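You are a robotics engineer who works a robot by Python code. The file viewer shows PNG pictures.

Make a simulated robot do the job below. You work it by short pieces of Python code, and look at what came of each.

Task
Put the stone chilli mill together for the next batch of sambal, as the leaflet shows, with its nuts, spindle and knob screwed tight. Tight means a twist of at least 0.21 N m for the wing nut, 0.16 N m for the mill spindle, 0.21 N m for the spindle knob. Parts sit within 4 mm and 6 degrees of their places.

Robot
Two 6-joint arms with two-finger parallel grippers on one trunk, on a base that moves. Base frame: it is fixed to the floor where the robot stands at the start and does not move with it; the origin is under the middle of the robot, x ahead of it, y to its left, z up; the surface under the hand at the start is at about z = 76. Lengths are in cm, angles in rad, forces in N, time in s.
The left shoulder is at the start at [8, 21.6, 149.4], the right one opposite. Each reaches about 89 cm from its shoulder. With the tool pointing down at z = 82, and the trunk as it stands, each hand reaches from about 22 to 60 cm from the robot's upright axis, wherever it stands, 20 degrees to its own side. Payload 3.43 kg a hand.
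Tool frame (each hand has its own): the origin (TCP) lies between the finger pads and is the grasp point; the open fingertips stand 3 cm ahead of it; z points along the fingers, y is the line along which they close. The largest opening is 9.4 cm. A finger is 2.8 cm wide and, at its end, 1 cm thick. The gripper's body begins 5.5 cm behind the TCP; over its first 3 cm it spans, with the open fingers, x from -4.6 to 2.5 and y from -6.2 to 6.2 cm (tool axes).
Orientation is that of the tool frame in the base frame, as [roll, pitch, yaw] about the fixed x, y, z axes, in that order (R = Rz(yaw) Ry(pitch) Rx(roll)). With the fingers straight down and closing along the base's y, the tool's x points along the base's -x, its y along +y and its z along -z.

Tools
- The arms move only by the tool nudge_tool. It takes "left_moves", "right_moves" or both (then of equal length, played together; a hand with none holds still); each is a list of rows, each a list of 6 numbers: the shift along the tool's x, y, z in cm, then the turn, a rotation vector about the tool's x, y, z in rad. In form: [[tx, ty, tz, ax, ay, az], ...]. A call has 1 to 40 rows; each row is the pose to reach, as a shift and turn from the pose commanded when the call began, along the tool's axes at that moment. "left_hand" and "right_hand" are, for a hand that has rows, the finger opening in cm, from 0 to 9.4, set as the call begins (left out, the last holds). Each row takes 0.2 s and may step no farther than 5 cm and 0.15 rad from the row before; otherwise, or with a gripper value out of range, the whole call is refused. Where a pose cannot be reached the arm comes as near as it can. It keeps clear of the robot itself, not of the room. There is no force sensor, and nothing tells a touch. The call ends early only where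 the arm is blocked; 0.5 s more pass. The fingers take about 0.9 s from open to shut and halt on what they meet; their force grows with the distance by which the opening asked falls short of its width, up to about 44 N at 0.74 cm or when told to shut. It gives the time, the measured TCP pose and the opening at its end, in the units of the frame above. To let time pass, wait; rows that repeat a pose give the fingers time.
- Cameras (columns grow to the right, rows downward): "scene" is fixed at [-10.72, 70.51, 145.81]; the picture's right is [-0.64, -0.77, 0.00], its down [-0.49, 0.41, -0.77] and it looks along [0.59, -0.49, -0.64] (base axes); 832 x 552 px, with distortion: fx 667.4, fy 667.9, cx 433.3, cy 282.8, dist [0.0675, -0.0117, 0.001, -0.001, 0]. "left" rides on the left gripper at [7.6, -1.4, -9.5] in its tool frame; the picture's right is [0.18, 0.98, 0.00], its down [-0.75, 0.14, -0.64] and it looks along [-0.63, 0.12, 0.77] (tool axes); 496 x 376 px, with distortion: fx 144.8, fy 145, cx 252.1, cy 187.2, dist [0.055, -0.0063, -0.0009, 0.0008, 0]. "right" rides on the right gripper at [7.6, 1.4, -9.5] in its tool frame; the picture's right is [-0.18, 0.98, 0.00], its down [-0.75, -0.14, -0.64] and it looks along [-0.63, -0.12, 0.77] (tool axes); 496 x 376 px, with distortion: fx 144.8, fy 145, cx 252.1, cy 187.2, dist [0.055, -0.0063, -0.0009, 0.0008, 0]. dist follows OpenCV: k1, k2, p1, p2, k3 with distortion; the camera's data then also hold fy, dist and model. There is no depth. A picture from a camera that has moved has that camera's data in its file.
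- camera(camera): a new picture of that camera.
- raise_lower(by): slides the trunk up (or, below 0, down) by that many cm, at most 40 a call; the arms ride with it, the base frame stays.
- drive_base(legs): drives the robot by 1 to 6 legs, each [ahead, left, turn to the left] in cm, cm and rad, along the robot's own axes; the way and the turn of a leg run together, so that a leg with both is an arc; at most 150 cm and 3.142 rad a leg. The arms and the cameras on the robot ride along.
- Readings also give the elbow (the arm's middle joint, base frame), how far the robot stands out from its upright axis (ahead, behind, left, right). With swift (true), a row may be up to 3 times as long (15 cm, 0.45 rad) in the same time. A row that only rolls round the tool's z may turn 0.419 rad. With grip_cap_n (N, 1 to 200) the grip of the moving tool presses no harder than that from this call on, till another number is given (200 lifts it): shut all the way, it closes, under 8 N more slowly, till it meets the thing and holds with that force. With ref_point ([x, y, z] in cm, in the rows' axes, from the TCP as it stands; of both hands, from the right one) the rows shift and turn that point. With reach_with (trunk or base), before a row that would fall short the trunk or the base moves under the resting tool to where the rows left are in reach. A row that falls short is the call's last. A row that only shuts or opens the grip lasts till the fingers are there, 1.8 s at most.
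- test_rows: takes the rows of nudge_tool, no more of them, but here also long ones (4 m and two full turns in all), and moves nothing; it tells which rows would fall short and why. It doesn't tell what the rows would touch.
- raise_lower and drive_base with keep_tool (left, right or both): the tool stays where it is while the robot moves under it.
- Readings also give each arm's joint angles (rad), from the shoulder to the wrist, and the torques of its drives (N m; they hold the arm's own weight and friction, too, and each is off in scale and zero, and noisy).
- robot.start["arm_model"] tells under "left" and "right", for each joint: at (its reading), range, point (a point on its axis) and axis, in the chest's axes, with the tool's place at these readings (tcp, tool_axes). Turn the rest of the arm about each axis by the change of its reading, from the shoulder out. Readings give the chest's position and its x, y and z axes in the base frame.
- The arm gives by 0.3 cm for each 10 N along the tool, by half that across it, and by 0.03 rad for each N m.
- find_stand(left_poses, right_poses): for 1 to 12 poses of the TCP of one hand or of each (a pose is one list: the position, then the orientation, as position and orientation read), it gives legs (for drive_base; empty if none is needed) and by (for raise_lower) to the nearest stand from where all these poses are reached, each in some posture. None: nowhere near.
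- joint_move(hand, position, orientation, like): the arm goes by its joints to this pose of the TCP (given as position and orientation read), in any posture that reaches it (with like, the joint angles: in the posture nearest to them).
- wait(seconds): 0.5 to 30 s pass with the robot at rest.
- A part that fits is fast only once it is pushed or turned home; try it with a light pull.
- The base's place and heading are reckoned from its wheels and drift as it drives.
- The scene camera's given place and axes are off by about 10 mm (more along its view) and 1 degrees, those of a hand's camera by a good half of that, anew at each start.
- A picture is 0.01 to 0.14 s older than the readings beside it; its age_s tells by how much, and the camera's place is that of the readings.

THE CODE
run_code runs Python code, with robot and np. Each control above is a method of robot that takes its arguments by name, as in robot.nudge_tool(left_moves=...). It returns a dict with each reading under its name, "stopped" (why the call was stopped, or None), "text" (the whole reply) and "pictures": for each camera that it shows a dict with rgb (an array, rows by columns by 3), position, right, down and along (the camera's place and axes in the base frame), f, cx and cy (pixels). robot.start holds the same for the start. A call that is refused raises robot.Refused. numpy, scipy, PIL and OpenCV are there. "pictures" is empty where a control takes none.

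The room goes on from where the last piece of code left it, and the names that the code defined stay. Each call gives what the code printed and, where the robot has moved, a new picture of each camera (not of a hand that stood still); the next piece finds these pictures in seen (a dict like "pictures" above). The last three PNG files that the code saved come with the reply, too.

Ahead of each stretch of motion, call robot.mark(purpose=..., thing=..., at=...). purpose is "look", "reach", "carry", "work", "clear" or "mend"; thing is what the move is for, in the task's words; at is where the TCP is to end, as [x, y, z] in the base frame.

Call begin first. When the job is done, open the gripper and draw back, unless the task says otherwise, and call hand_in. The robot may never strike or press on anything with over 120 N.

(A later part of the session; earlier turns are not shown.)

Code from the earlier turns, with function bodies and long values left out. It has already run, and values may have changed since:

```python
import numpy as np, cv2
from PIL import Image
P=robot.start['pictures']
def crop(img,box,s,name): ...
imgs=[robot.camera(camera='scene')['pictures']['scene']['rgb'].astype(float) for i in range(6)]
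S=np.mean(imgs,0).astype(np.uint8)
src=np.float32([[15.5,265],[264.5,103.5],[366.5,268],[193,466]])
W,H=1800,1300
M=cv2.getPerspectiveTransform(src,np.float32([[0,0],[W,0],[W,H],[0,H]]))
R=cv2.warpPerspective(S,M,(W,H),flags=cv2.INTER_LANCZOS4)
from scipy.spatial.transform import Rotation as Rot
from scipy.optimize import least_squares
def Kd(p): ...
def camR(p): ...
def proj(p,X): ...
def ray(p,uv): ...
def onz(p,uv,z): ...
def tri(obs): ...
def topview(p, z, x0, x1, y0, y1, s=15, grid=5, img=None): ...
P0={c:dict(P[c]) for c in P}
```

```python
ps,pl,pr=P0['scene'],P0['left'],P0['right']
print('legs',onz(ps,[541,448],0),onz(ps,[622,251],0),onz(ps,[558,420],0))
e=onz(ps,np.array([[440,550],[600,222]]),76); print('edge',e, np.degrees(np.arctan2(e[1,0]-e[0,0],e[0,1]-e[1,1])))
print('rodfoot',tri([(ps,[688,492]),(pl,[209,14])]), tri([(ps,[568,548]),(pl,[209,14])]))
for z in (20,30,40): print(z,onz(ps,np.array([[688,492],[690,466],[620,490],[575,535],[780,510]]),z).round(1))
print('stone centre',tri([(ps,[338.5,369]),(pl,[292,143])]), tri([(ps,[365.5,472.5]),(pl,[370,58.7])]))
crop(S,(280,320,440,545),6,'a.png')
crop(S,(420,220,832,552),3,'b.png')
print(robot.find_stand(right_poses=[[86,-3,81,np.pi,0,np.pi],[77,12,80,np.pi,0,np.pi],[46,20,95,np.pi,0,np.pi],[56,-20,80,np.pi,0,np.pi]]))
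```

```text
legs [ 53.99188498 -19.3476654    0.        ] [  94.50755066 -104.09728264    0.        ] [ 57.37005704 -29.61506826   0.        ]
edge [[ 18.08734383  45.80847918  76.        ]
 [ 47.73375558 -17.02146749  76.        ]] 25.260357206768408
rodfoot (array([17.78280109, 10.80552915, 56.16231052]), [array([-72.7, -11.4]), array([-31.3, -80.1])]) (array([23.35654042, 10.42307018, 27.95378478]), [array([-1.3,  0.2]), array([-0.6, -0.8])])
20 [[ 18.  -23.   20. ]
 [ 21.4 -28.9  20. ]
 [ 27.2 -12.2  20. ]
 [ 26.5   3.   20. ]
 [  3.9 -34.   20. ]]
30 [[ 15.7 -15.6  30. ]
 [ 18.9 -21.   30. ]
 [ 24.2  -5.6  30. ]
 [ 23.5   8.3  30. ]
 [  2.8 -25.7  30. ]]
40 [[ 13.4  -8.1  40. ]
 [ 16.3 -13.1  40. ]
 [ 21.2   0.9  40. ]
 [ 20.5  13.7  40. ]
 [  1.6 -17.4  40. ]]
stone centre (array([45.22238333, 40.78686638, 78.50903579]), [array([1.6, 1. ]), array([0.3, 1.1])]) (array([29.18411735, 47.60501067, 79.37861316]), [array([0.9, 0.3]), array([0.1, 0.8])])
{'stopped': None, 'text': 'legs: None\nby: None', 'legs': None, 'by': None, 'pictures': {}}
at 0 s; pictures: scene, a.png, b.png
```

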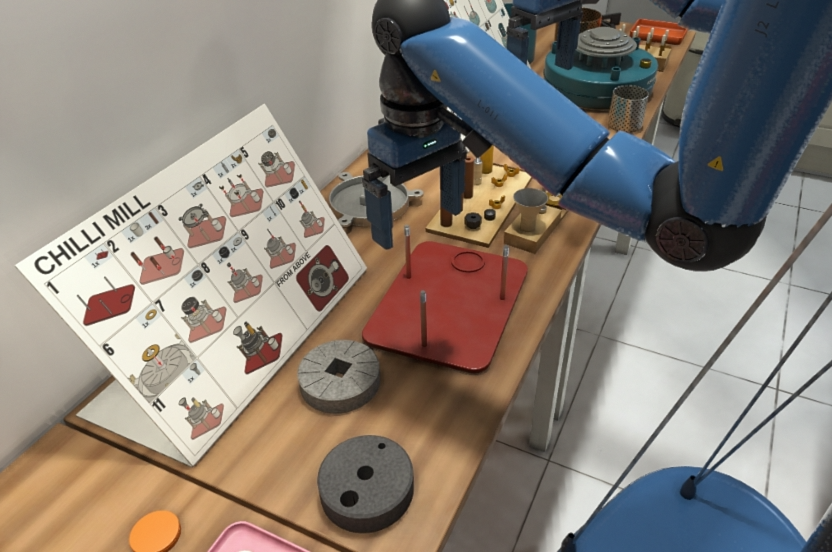

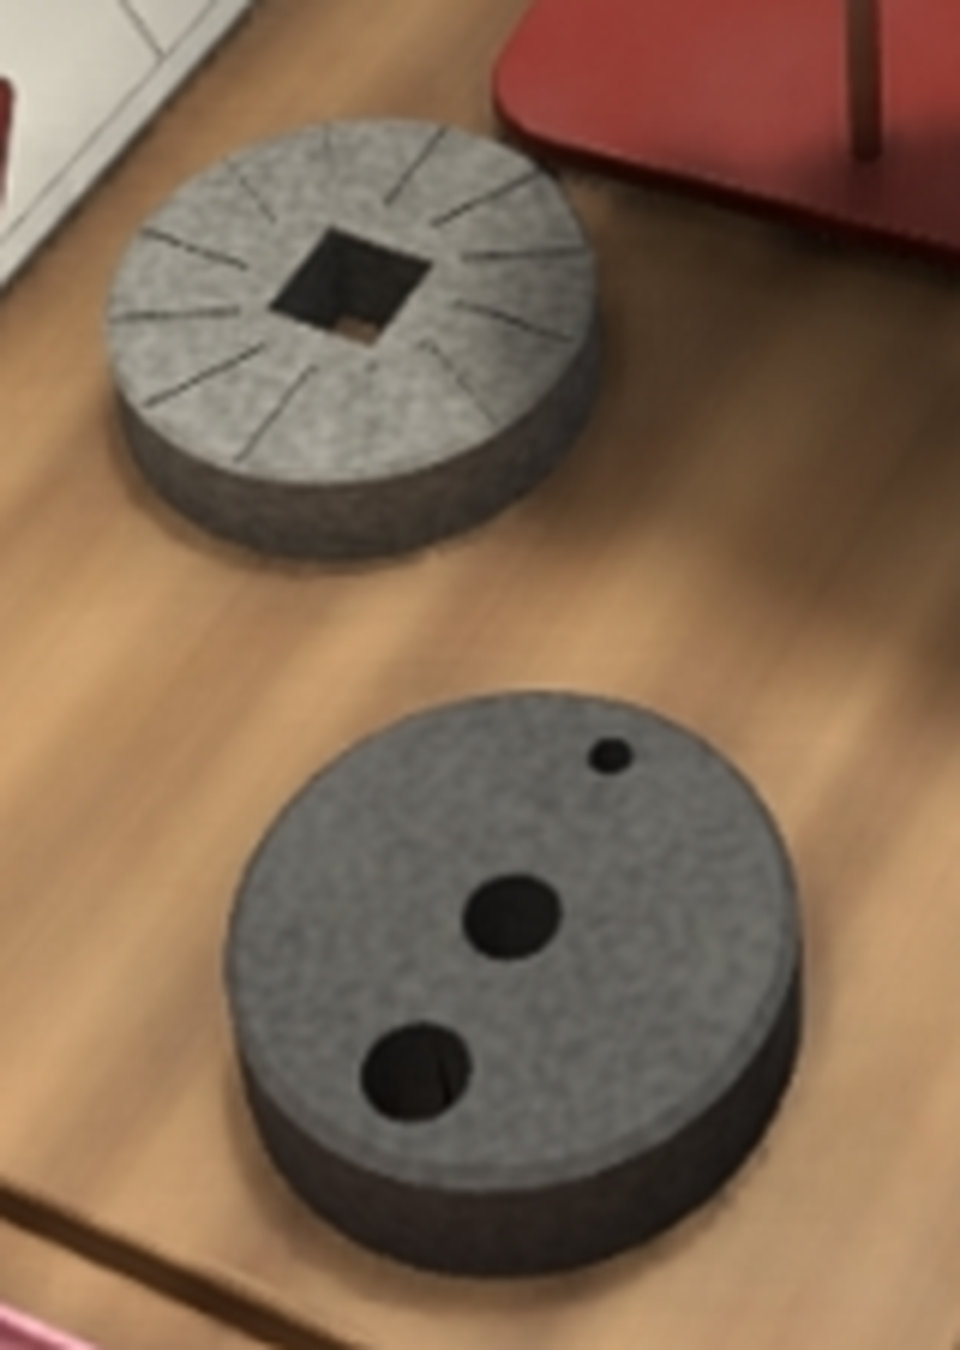

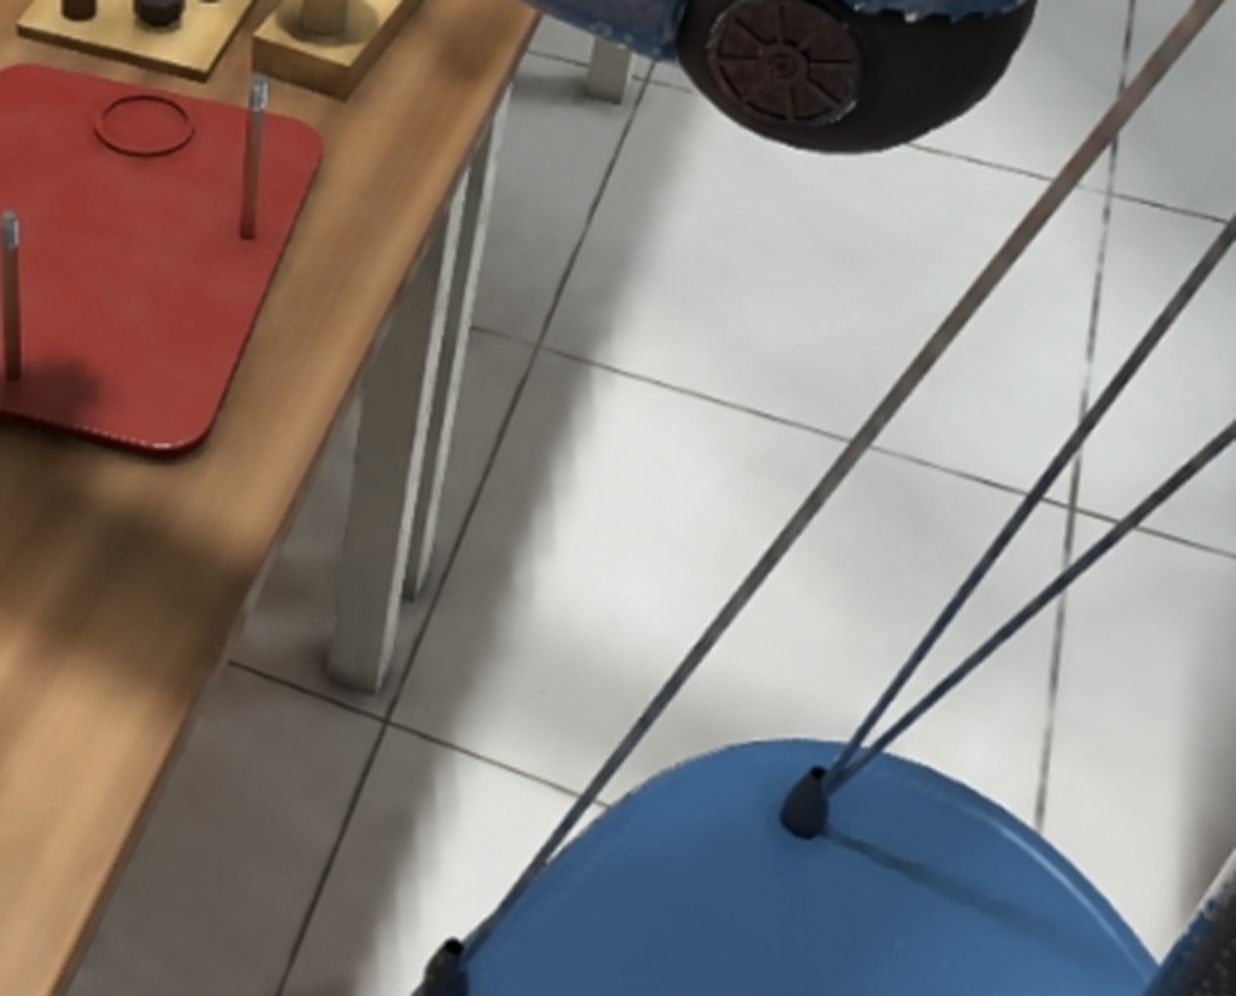

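```python
import json
last=dict(robot.start)
def Rof(o): return Rot.from_euler('xyz',o).as_matrix()
def Rdown(yaw,tilt=0.):
    # yaw: heading the hand camera looks toward (0 = start pose); tilt>0: fingers point toward that heading
    return Rot.from_euler('z',yaw).as_matrix()@Rot.from_euler('y',-tilt).as_matrix()@np.diag([-1.,1,-1])
def meas(h,r=None):
    r=r or last
    return np.array(r[h+'_position'],float),Rof(r[h+'_orientation'])
CMD={h:meas(h) for h in('left','right')}
def row(h,p,R):
    p0,R0=CMD[h]
    return [float(v) for v in np.r_[R0.T@(np.array(p)-p0),Rot.from_matrix(R0.T@R).as_rotvec()]]
def test(L=None,Rr=None):
    kw={}
    if L: kw['left_moves']=[row('left',*x) for x in L]
    if Rr: kw['right_moves']=[row('right',*x) for x in Rr]
    return robot.test_rows(**kw)['text']
u0,v0=10,0
def rel(u,v,z): return np.array([u-u0,v-v0,z])
for name,(u,v,z) in dict(up=(46.6,30.8,79.5),low=(58.2,17.8,79.5),mill=(51,-1.2,97)).items():
    print(name,test([(rel(u,v+6.3,z+0),Rdown(-np.pi/2))],[(rel(u,v-6.3,z),Rdown(np.pi/2))]))
for name,(u,v,z) in dict(cup=(76.6,-39,81),pan=(74.4,-20.4,80),grip=(59,-39.4,83),wash=(42.7,-41,80),top=(51,-5,103)).items():
    print(name,test(None,[(rel(u,v,z),Rdown(0))]))
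```

```text
up right hand would fall short: row 1 (row 1: the arm is stretched; short by 7.2 cm and 0.262 rad; no clear posture reaches the last pose from here; it does with the base 0.0 cm ahead and 10.0 to the left and the trunk moved by -15.0; with reach_with the robot looks for a place from which the rows are in reach)
low right hand would fall short: row 1 (row 1: the arm is stretched; short by 4.7 cm and 0.227 rad; the last pose is in reach with the trunk moved by -15.0 cm; with reach_with the robot looks for a place from which the rows are in reach)
mill every row is in reach
cup right hand would fall short: row 1 (row 1: the arm is stretched; short by 13.1 cm and 0.0 rad; the last pose is in reach with the trunk moved by -20.0 cm; with reach_with the robot looks for a place from which the rows are in reach)
pan right hand would fall short: row 1 (row 1: the arm is stretched; short by 8.7 cm and 0.0 rad; the last pose is in reach with the trunk moved by -20.0 cm; with reach_with the robot looks for a place from which the rows are in reach)
grip every row is in reach
wash every row is in reach
top right hand would fall short: row 1 (row 1: joint 5 at its end (1 is at the shoulder); short by 9.6 cm and 0.0 rad; another posture of the arm reaches the last pose; with reach_with the robot looks for a place from which the rows are in reach)
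at 0 s; pictures: scene
```

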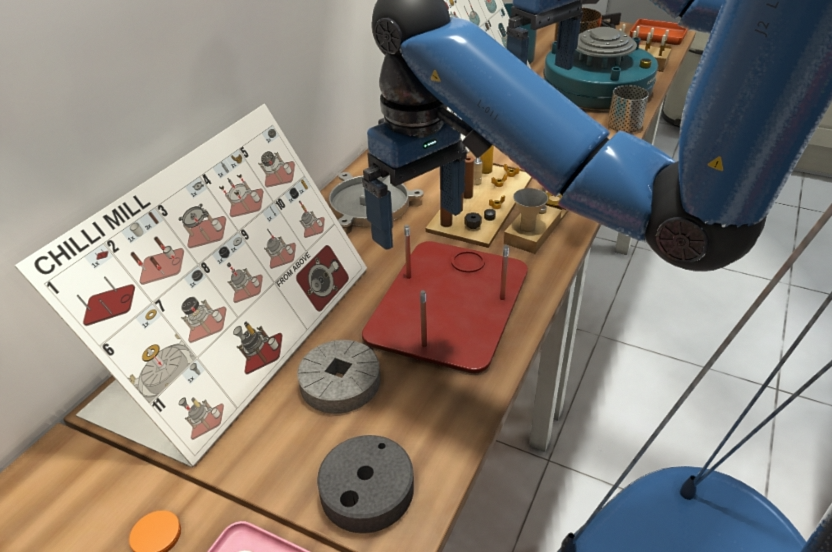

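```python
AM=robot.start['arm_model']
def fk(h,q):
    m=AM[h]; T=np.eye(4); pts=[]
    for i in range(7):
        a=np.array(m['axis'][i]); c=np.array(m['point'][i]); pts.append(T[:3,:3]@c+T[:3,3])
        if not a.any(): continue
        Ri=Rot.from_rotvec(a/np.linalg.norm(a)*(q[i]-m['at'][i])).as_matrix()
        Ti=np.eye(4); Ti[:3,:3]=Ri; Ti[:3,3]=c-Ri@c; T=T@Ti
    return T[:3,:3]@np.array(m['tcp'])+T[:3,3], T[:3,:3]@np.array(m['tool_axes']).T, pts
def ik(h,p,R,chest,q0=None):
    cp,cR=chest; pc=cR.T@(np.array(p)-cp); Rc=cR.T@R
    q0=np.array(q0 if q0 is not None else last[h+'_joint angles'],float); idx=[0,1,3,4,5,6]
    def f(x):
        q=np.zeros(7); q[idx]=x; a,b,_=fk(h,q)
        return np.r_[a-pc,20*Rot.from_matrix(b.T@Rc).as_rotvec()]
    s=least_squares(f,q0[idx]); q=np.zeros(7); q[idx]=s.x
    return q,np.linalg.norm(s.fun)
TH=np.radians(25)
Rz=lambda a:Rot.from_euler('z',a).as_matrix()
def W(u,v,z): return Rz(TH)@np.array([u,v,z],float)
def toW(p): return np.array(p)@Rz(TH)
ch=(W(11,3,149.34-9),Rz(TH))
for n,h,p,R in [('cup','right',W(76.6,-39,81),Rdown(TH-.3,.35)),('pan','right',W(74.4,-20.4,80.5),Rdown(TH,.15)),('pan0','right',W(74.4,-20.4,80.5),Rdown(TH,0)),
  ('tube','right',W(59,-29,82),Rdown(TH,.2)),('stud','right',W(45,-6,95),Rdown(TH,.2)),('nut','right',W(45,-6,91),Rdown(TH,0)),('nutT','right',W(55,-40,79),Rdown(TH,0)),
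  ('upR','right',W(46.6,24.5,81),Rdown(TH+np.pi/2)),('upL','left',W(46.6,37,81),Rdown(TH-np.pi/2)),('mR','right',W(51,-7.5,94),Rdown(TH+np.pi/2)),('mL','left',W(51,5,94),Rdown(TH-np.pi/2)),('park','left',W(27,46,88),Rdown(TH+.0))]:
    q,e=ik(h,p,R,ch); print(n,q.round(2),round(e,2),toW(ch[1]@fk(h,q)[2][3]+ch[0]).round(0))
for c in('left','right'):
    r=robot.camera(camera=c); print(r.keys()); print({k:v for k,v in r['pictures'][c].items() if k!='rgb'})
```

```text
cup [ 0.35  0.67  0.    0.57  0.02 -0.89 -0.06] 0.0 [ 43. -27. 114.]
pan [ 0.04  0.56  0.    0.79  0.01 -1.19 -0.04] 0.0 [ 41. -19. 112.]
pan0 [ 0.03  0.75  0.    0.43  0.   -1.18 -0.03] 0.0 [ 46. -19. 116.]
tube [ 0.28  0.05  0.    1.56  0.06 -1.42 -0.29] 0.0 [ 24. -20. 104.]
stud [-0.52 -0.23  0.    2.27 -0.1  -1.86  0.48] 0.0 [ 15. -21. 104.]
nut [-0.45 -0.16  0.    2.09  0.   -1.92  0.45] 0.0 [ 17. -20. 104.]
nutT [ 0.54  0.19  0.    1.31 -0.   -1.5  -0.54] 0.0 [ 28. -24. 105.]
upR [-1.    0.49  0.    0.92  0.   -1.41 -0.57] 0.0 [ 30.  -1. 110.]
upL [ 0.42 -0.15  0.    1.75 -0.   -1.61 -1.99] 0.0 [ 18.  24. 104.]
mR [-0.33 -0.    0.    2.02  0.   -2.02 -1.24] 0.0 [ 22. -17. 104.]
mL [-0.55  0.09  0.    1.91  0.   -2.   -1.02] 0.0 [ 25.  21. 105.]
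park [ 1.21 -0.35  0.    2.14 -0.   -1.8  -1.21] 0.0 [ 16.  16. 105.]
dict_keys(['stopped', 'text', 'taken', 'pictures'])
{'position': array([ 32.52,  28.56, 112.19]), 'right': array([-1.853e-01,  9.827e-01, -6.000e-04]), 'down': array([0.7522, 0.1422, 0.6435]), 'along': array([ 0.6325,  0.1188, -0.7654]), 'f': 144.8, 'cx': 252.1, 'cy': 187.2, 'fy': 145.0, 'dist': array([ 0.055 , -0.0063, -0.0009,  0.0008,  0.    ]), 'model': 'radial', 'age_s': 0.11}
dict_keys(['stopped', 'text', 'taken', 'pictures'])
{'position': array([ 45.3 ,  -3.11, 116.67]), 'right': array([1.851e-01, 9.827e-01, 8.000e-04]), 'down': array([ 0.7525, -0.1423,  0.643 ]), 'along': array([ 0.632 , -0.1184, -0.7658]), 'f': 144.8, 'cx': 252.1, 'cy': 187.2, 'fy': 145.0, 'dist': array([ 0.055 , -0.0063, -0.0009,  0.0008,  0.    ]), 'model': 'radial', 'age_s': 0.093}
at 0 s; pictures: none, as the robot has not moved
```

```python
VIEWS=[]   # every picture kept for calibration
def keep(tag,cams=('scene','left','right'),n=3):
    out={}
    for c in cams:
        ps_=[robot.camera(camera=c)['pictures'][c] for i in range(n)]
        p=dict(ps_[-1]); p['rgb']=np.mean([x['rgb'] for x in ps_],0).round().astype(np.uint8)
        p['cam']=c; p['tag']=tag; p['read']={k:v for k,v in last.items() if k not in('pictures','text','arm_model')}; p['cmd']={h:(CMD[h][0].copy(),CMD[h][1].copy()) for h in CMD}; p['id']=len(VIEWS)
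        VIEWS.append(p); out[c]=p
    print('views',tag,{c:out[c]['id'] for c in out})
    return out
for c in('scene','left','right'):
    p=dict(P0[c]); p.update(cam=c,tag='start',read=last,cmd=dict(CMD),id=len(VIEWS)); VIEWS.append(p)
d=W(11,3,0)[:2]; t=TH
V=np.array([[np.sin(t)/t,-(1-np.cos(t))/t],[(1-np.cos(t))/t,np.sin(t)/t]])
a,l=np.linalg.solve(V,d); print(a,l)
robot.mark(purpose='reach',thing='cup',at=[float(x) for x in W(64,-1.6,107.3)])
r=robot.drive_base(legs=[[float(a),float(l),float(t)]]); print(r['text']); last=r
CMD={h:meas(h) for h in('left','right')}
v=keep('drove')
```

```text
10.170424841160946 5.352079533490062
clock: 1.9
left_position: [32.19, 51.1, 102.97]
left_orientation: [3.141, 0.002, -2.707]
left_gripper_width: 9.41
left_joint angles: [0.257, -0.026, 0.0, 2.039, 0.002, -2.011, -0.255]
left_joint torques: [-0.17, 7.82, -0.02, 6.84, -0.11, 0.14, 0.08]
left_elbow: [8.91, 32.05, 112.96]
right_position: [58.5, 25.28, 107.38]
right_orientation: [3.142, 0.002, -2.705]
right_gripper_width: 9.39
right_joint angles: [-0.361, 0.408, 0.0, 1.602, 0.0, -2.009, 0.361]
right_joint torques: [-0.69, 11.66, 0.18, 7.99, 0.19, -0.09, -0.01]
right_elbow: [37.54, 3.75, 117.52]
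trunk travel left (down, up): [-82.6, 1.4]
robot x, y, heading: [8.73, 7.15, 0.438]
stands out: [57.9, 41.1, 37.9, 36.4]
chest position: [8.5, 6.99, 149.28]
chest axes: [[0.9065, 0.4222, 0.0014], [-0.4222, 0.9065, 0.0017], [-0.0006, -0.0021, 1.0]]
views drove {'scene': 3, 'left': 4, 'right': 5}
at 2 s; pictures: scene, right, left
```

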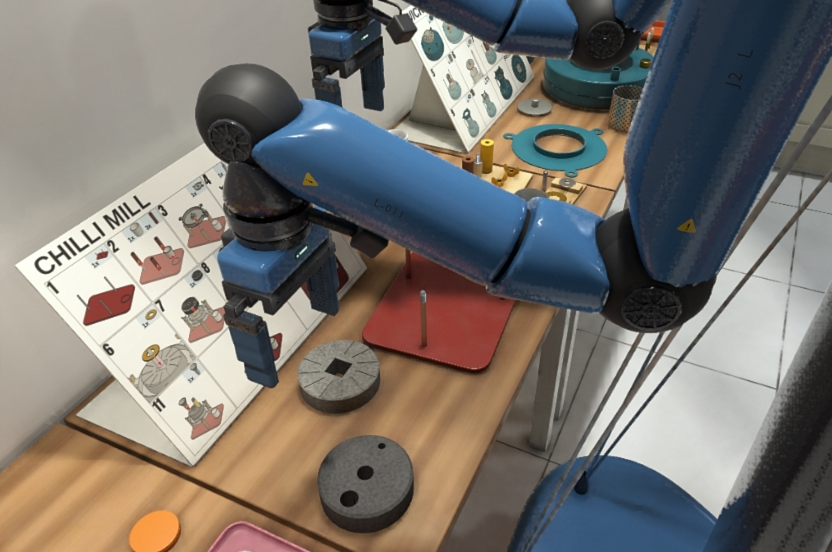

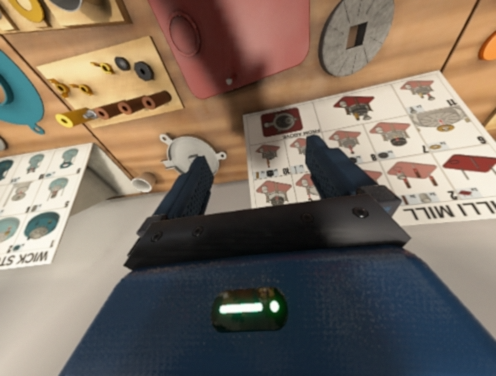

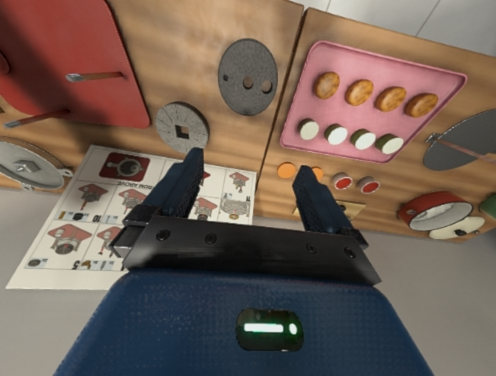

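```python
robot.mark(purpose='reach',thing='cup',at=[58.5,25.3,98.4])
r=robot.raise_lower(by=-9); print(r['text']); last=r
CMD={h:(0.5*(CMD[h][0]+[0,0,-9]+meas(h)[0]),meas(h)[1]) for h in('left','right')}
v=keep('lowered')
crop(VIEWS[5]['rgb'],(0,0,330,220),4.5,'a.png')
crop(v['right']['rgb'],(0,0,330,220),4.5,'b.png')
```

```text
clock: 3.5
left_position: [32.28, 51.34, 93.82]
left_orientation: [3.141, 0.001, -2.707]
left_gripper_width: 9.41
left_joint angles: [0.257, -0.026, 0.0, 2.037, 0.002, -2.011, -0.255]
left_joint torques: [0.09, 7.51, -0.01, 6.36, 0.02, 0.11, 0.05]
left_elbow: [8.94, 31.94, 104.12]
right_position: [58.73, 25.72, 98.34]
right_orientation: [-3.14, 0.002, -2.705]
right_gripper_width: 9.39
right_joint angles: [-0.361, 0.408, 0.0, 1.6, 0.0, -2.007, 0.361]
right_joint torques: [-0.82, 11.35, 0.33, 7.33, 0.04, -0.15, -0.01]
right_elbow: [37.33, 3.82, 108.31]
trunk travel left (down, up): [-73.6, 10.4]
robot x, y, heading: [8.75, 7.18, 0.438]
stands out: [58.1, 41.1, 37.9, 36.4]
chest position: [8.7, 7.35, 140.38]
chest axes: [[0.9066, 0.4219, -0.0003], [-0.4219, 0.9066, -0.0002], [0.0002, 0.0003, 1.0]]
views lowered {'scene': 6, 'left': 7, 'right': 8}
at 4 s; pictures: scene, right, left, a.png, b.png
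```

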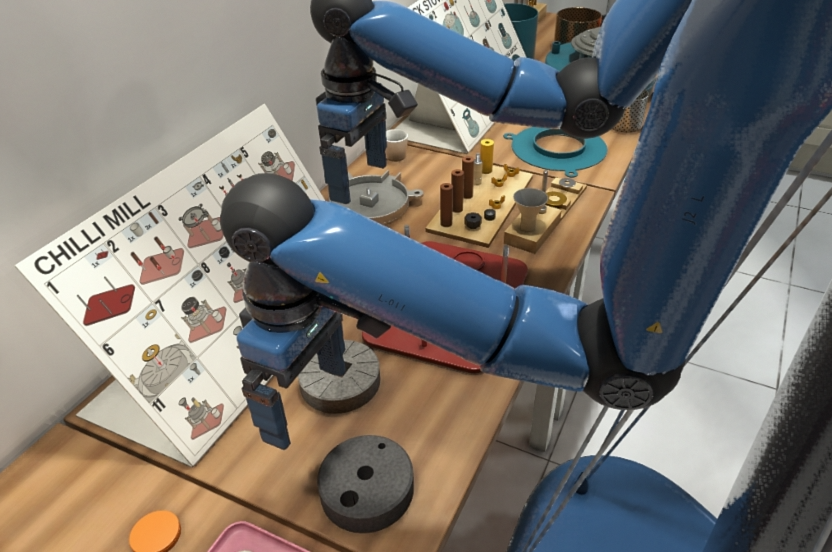

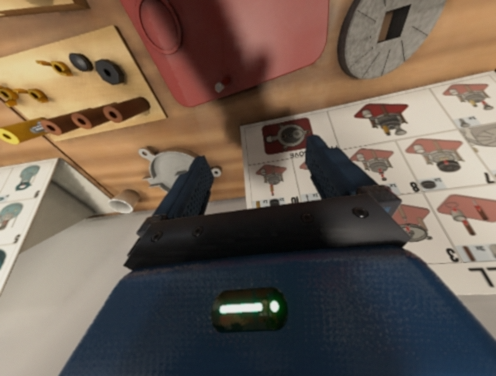

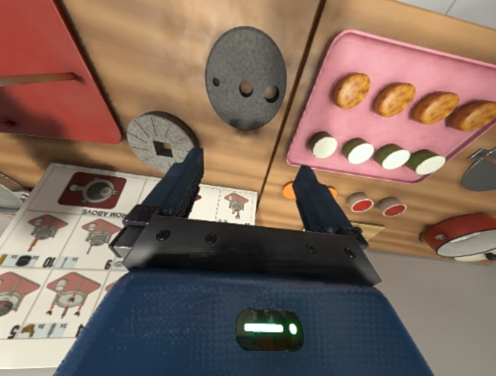

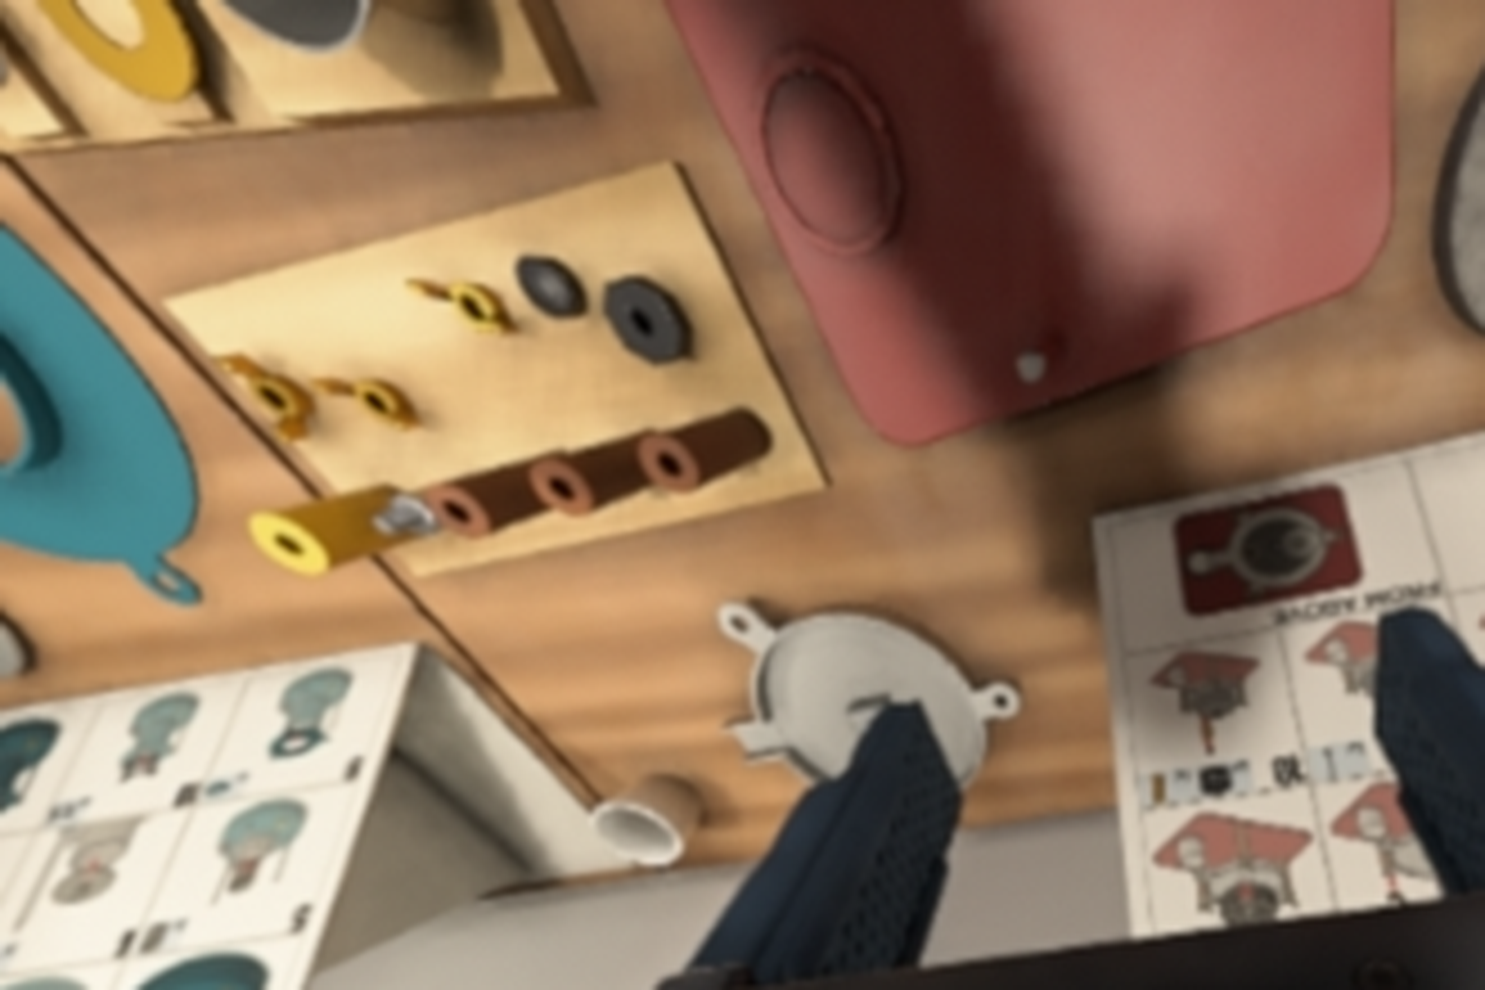

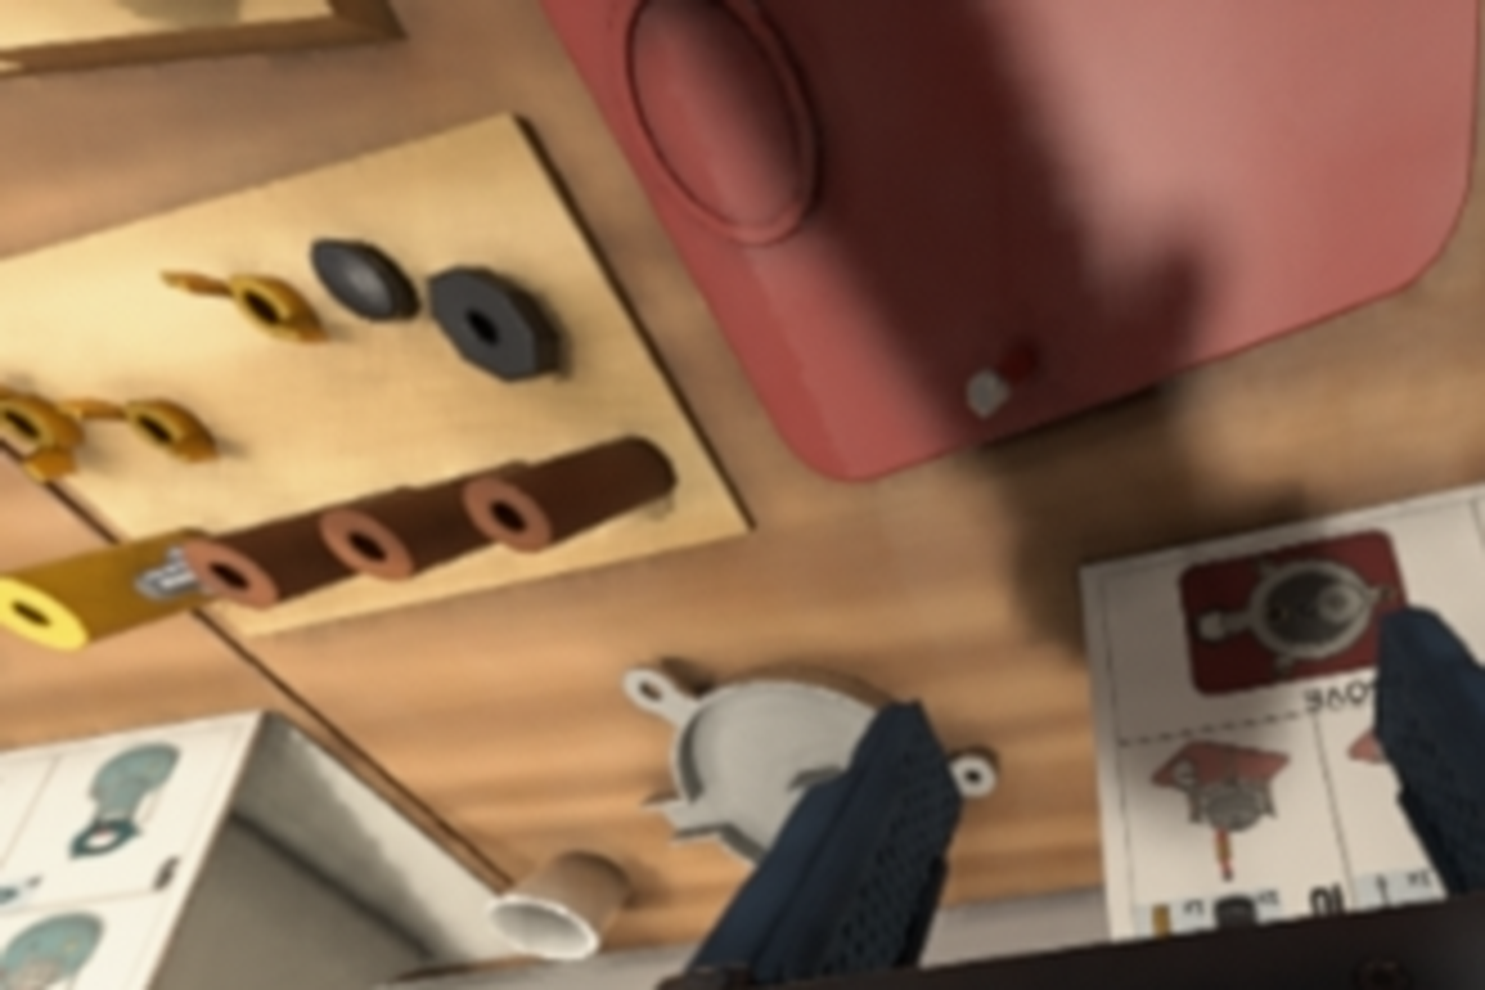

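```python
def zoom(p,box,s,name=None,grid=10):
    x0,y0,x1,y1=box
    M=np.float32([[1/s,0,x0],[0,1/s,y0]])
    im=cv2.warpAffine(p['rgb'],M,(int((x1-x0)*s),int((y1-y0)*s)),flags=cv2.INTER_CUBIC|cv2.WARP_INVERSE_MAP)
    if grid:
        for x in range(int(np.ceil(x0/grid)*grid),int(x1),grid):
            c=int((x-x0)*s); cv2.line(im,(c,0),(c,8),(0,255,255),1); cv2.putText(im,str(x),(c-12,20),0,.4,(0,255,255),1)
        for y in range(int(np.ceil(y0/grid)*grid),int(y1),grid):
            c=int((y-y0)*s); cv2.line(im,(0,c),(8,c),(0,255,255),1); cv2.putText(im,str(y),(10,c+4),0,.4,(0,255,255),1)
    if name: Image.fromarray(im).save(name)
    return im
zoom(VIEWS[6],(320,110,600,260),6,'a.png')
X,e=tri([(VIEWS[6],[396,134]),(VIEWS[5],[141.3,184]),(VIEWS[8],[120.2,205.1])]);print(X,toW(X),e)
X,e=tri([(VIEWS[6],[446.5,186]),(VIEWS[5],[148,102]),(VIEWS[8],[112,114])]);print(X,toW(X),e)
X,e=tri([(VIEWS[6],[417.5,192.5]),(VIEWS[5],[163.7,138]),(VIEWS[8],[144,152.7])]);print(X,toW(X),e)
```

```text
[83.23102114  1.11692879 84.85565084] [ 75.90495709 -34.16266822  84.85565084] [array([5. , 2.7]), array([2.4, 0.4]), array([-0.4,  4. ])]
[60.57955478  8.27375817 87.62425036] [ 58.40036353 -18.10345468  87.62425036] [array([ 3.1, -0.8]), array([3.5, 0.7]), array([0.3, 2.5])]
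[70.00969414  6.65526635 81.01836764] [ 66.26296806 -23.55565552  81.01836764] [array([ 4.4, -0.1]), array([2.4, 0.3]), array([1.1, 2.7])]
at 4 s; pictures: a.png
```

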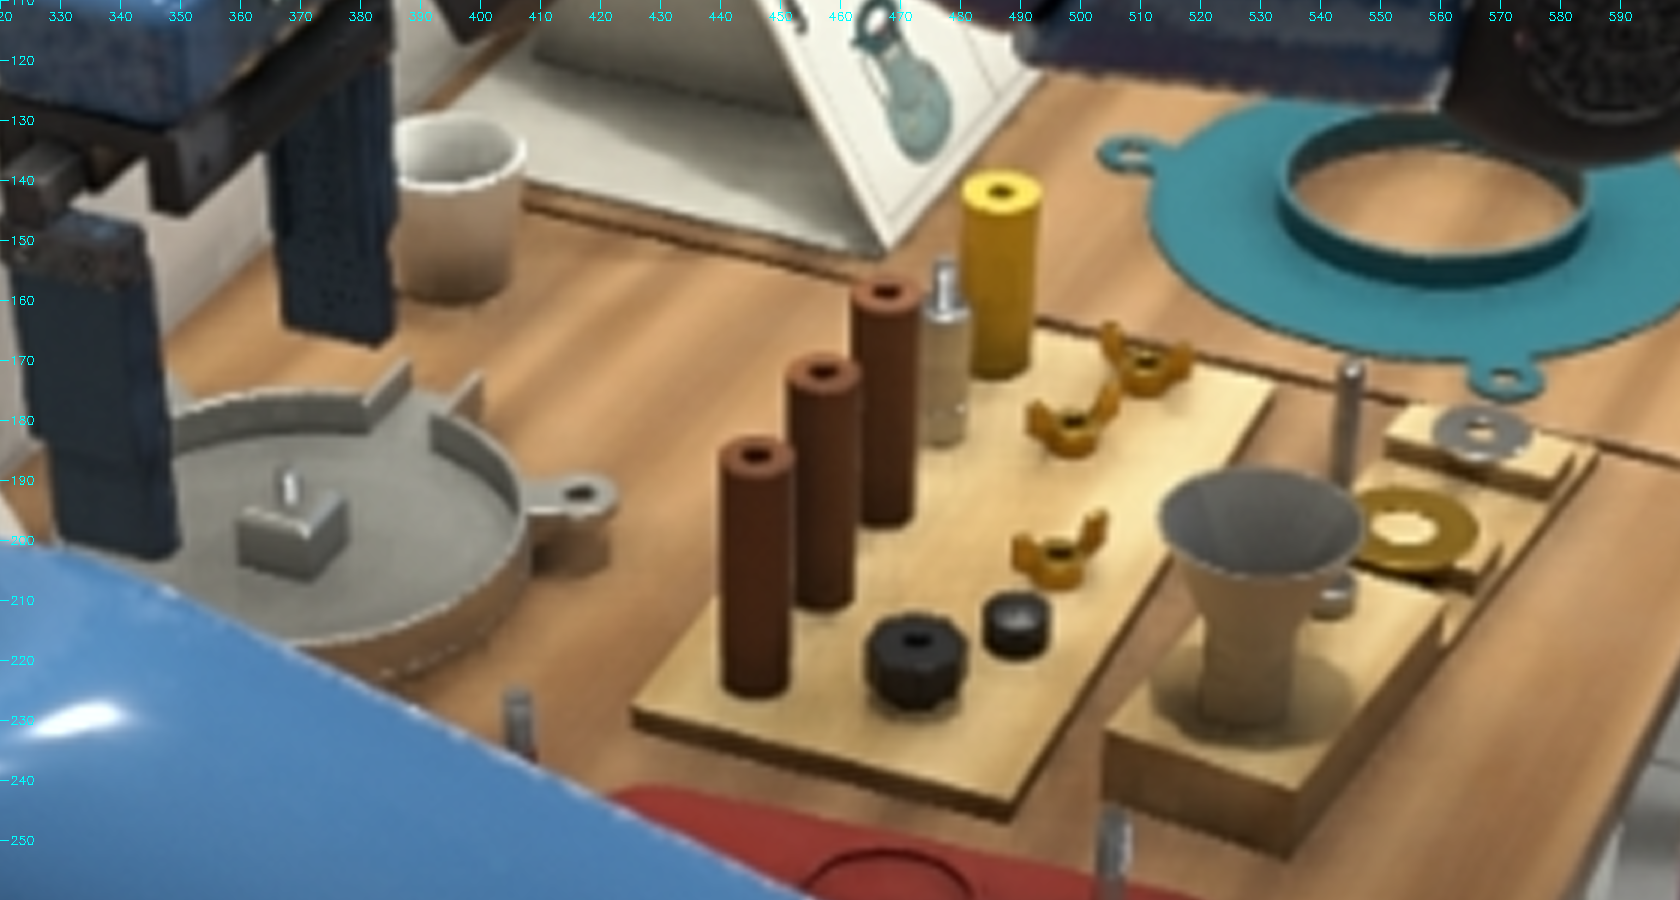

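```python
from scipy import ndimage as ndi
from scipy.sparse import lil_matrix
def gray(p):
    if 'g' not in p: p['g']=p['rgb'].astype(np.float32).mean(2)
    return p['g']
def blob(p,uv,rad=3.0,sign=-1,it=4):
    g=gray(p); uv=np.array(uv,float); s=4
    for _ in range(it):
        k=np.arange(-rad*s,rad*s+1)/s; xx,yy=np.meshgrid(k,k)
        w=ndi.map_coordinates(g,[uv[1]+yy,uv[0]+xx],order=3,mode='nearest',prefilter=True)*sign
        m=(xx**2+yy**2<=rad**2); pk=w[(xx**2+yy**2<=(rad*.6)**2)].max()
        ringv=np.percentile(w[m&(xx**2+yy**2>=(rad*.75)**2)],50)
        th=ringv+.45*(pk-ringv); lab,n=ndi.label((w>th)&m)
        i=np.unravel_index(np.argmax(np.where(xx**2+yy**2<=(rad*.6)**2,w,-1e9)),w.shape)
        ww=(w-th)*(lab==lab[i]); 
        if ww.sum()<=0: break
        uv=uv+[(ww*xx).sum()/ww.sum(),(ww*yy).sum()/ww.sum()]
    return uv
def c_(X,Y,s,o=(0,0)): return np.array([(X+.5)/s-.5+o[0],(Y+.5)/s-.5+o[1]])
OBS={}  # (view,name)->(uv,sigma)
HOLE=dict(t1=1,t2=1,t3=1,yel=1,knob=1,n1=1,n2=1,n3=1,eA=1,eB=1,eC=1,sp=1,sc=1,sf=1)
def add(vi,d,f):
    for n,xy in d.items():
        uv=f(*xy)
        if n in HOLE:
            rad={'sc':12,'sf':14,'sp':6}.get(n,3.5 if vi!=8 else 5)
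            u2=blob(VIEWS[vi],uv,rad)
            if np.linalg.norm(u2-uv)>1.2: print('far',vi,n,u2-uv); OBS[vi,n]=(uv,.5)
            else: OBS[vi,n]=(u2,.2)
        else: OBS[vi,n]=(uv,.5)
add(6,dict(t1=(757,456),t2=(823,372),t3=(886,292),yel=(1001,191),knob=(917,640),n1=(1059,554),n2=(1073,422),n3=(1146,361),eA=(580,493),cNL=(632,707),cNR=(1010,801),cFR=(1276,383)),lambda X,Y:np.array([320+X/6,110+Y/6]))
add(5,dict(t1=(668,463),t2=(562,486),t3=(458,510),yel=(289,542),knob=(641,319),n1=(473,304),n2=(374,399),n3=(271,397),eA=(738,622),eB=(1000,701),cNL=(826,484),cNR=(671,162),cFR=(164,301),lBR=(1093,518)),lambda X,Y:c_(X,Y,4.5))
add(8,dict(t1=(507,515),t2=(366,545),t3=(229,574),yel=(30,612),knob=(483,325),n1=(262,308),n2=(155,427),n3=(18,425),eA=(649,688),eB=(973,776),cNL=(749,527),cNR=(513,114),lBR=(1081,568)),lambda X,Y:c_(X,Y,4.5))
add(2,dict(t2=(773,787),t3=(688,838),yel=(544,911),knob=(778,622),n1=(637,677),n2=(557,777),n3=(491,806),eA=(812,837),eC=(906,982),cNR=(795,477),cFR=(424,772),lBR=(1197,578)),lambda X,Y:c_(X,Y,5,(130,0)))
add(1,dict(t1=(424,585),t2=(376,598),t3=(324,608),yel=(237,616),eB=(618,632),sp=(1030,205),sc=(1110,176),sf=(1189,149),lBR=(657,551),lBL=(1102,464),lTL=(1300,868),cNR=(428,439),cFR=(181,503)),lambda X,Y:c_(X,Y,3))
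add(0,dict(sp=(610,755),sc=(512,916),sf=(416,1071),q1=(331,225),q2=(433,265),q3=(374,347),q4=(269,308)),lambda X,Y:c_(X,Y,6,(280,320)))
add(0,dict(eB=(156,457),eC=(156,247)),lambda X,Y:c_(X,Y,4.5,(310,120)))
add(0,dict(lTL=(53,612),lTR=(925,47),lBR=(1283,622),lBL=(678,1312)),lambda X,Y:c_(X,Y,3.5,(0,90)))
zoom(VIEWS[4],(0,0,320,300),4.5,'a.png',20)
zoom(VIEWS[7],(0,0,320,300),4.5,'b.png',20)
im=np.vstack([zoom(VIEWS[5],(236,0,496,130),5,None,20),zoom(VIEWS[8],(236,0,496,130),5,None,20)]); Image.fromarray(im).save('c.png')
```

```text
far 1 t2 [-1.39386318 -0.02101868]
far 1 yel [1.37507793 0.58195558]
at 4 s; pictures: a.png, b.png, c.png
```

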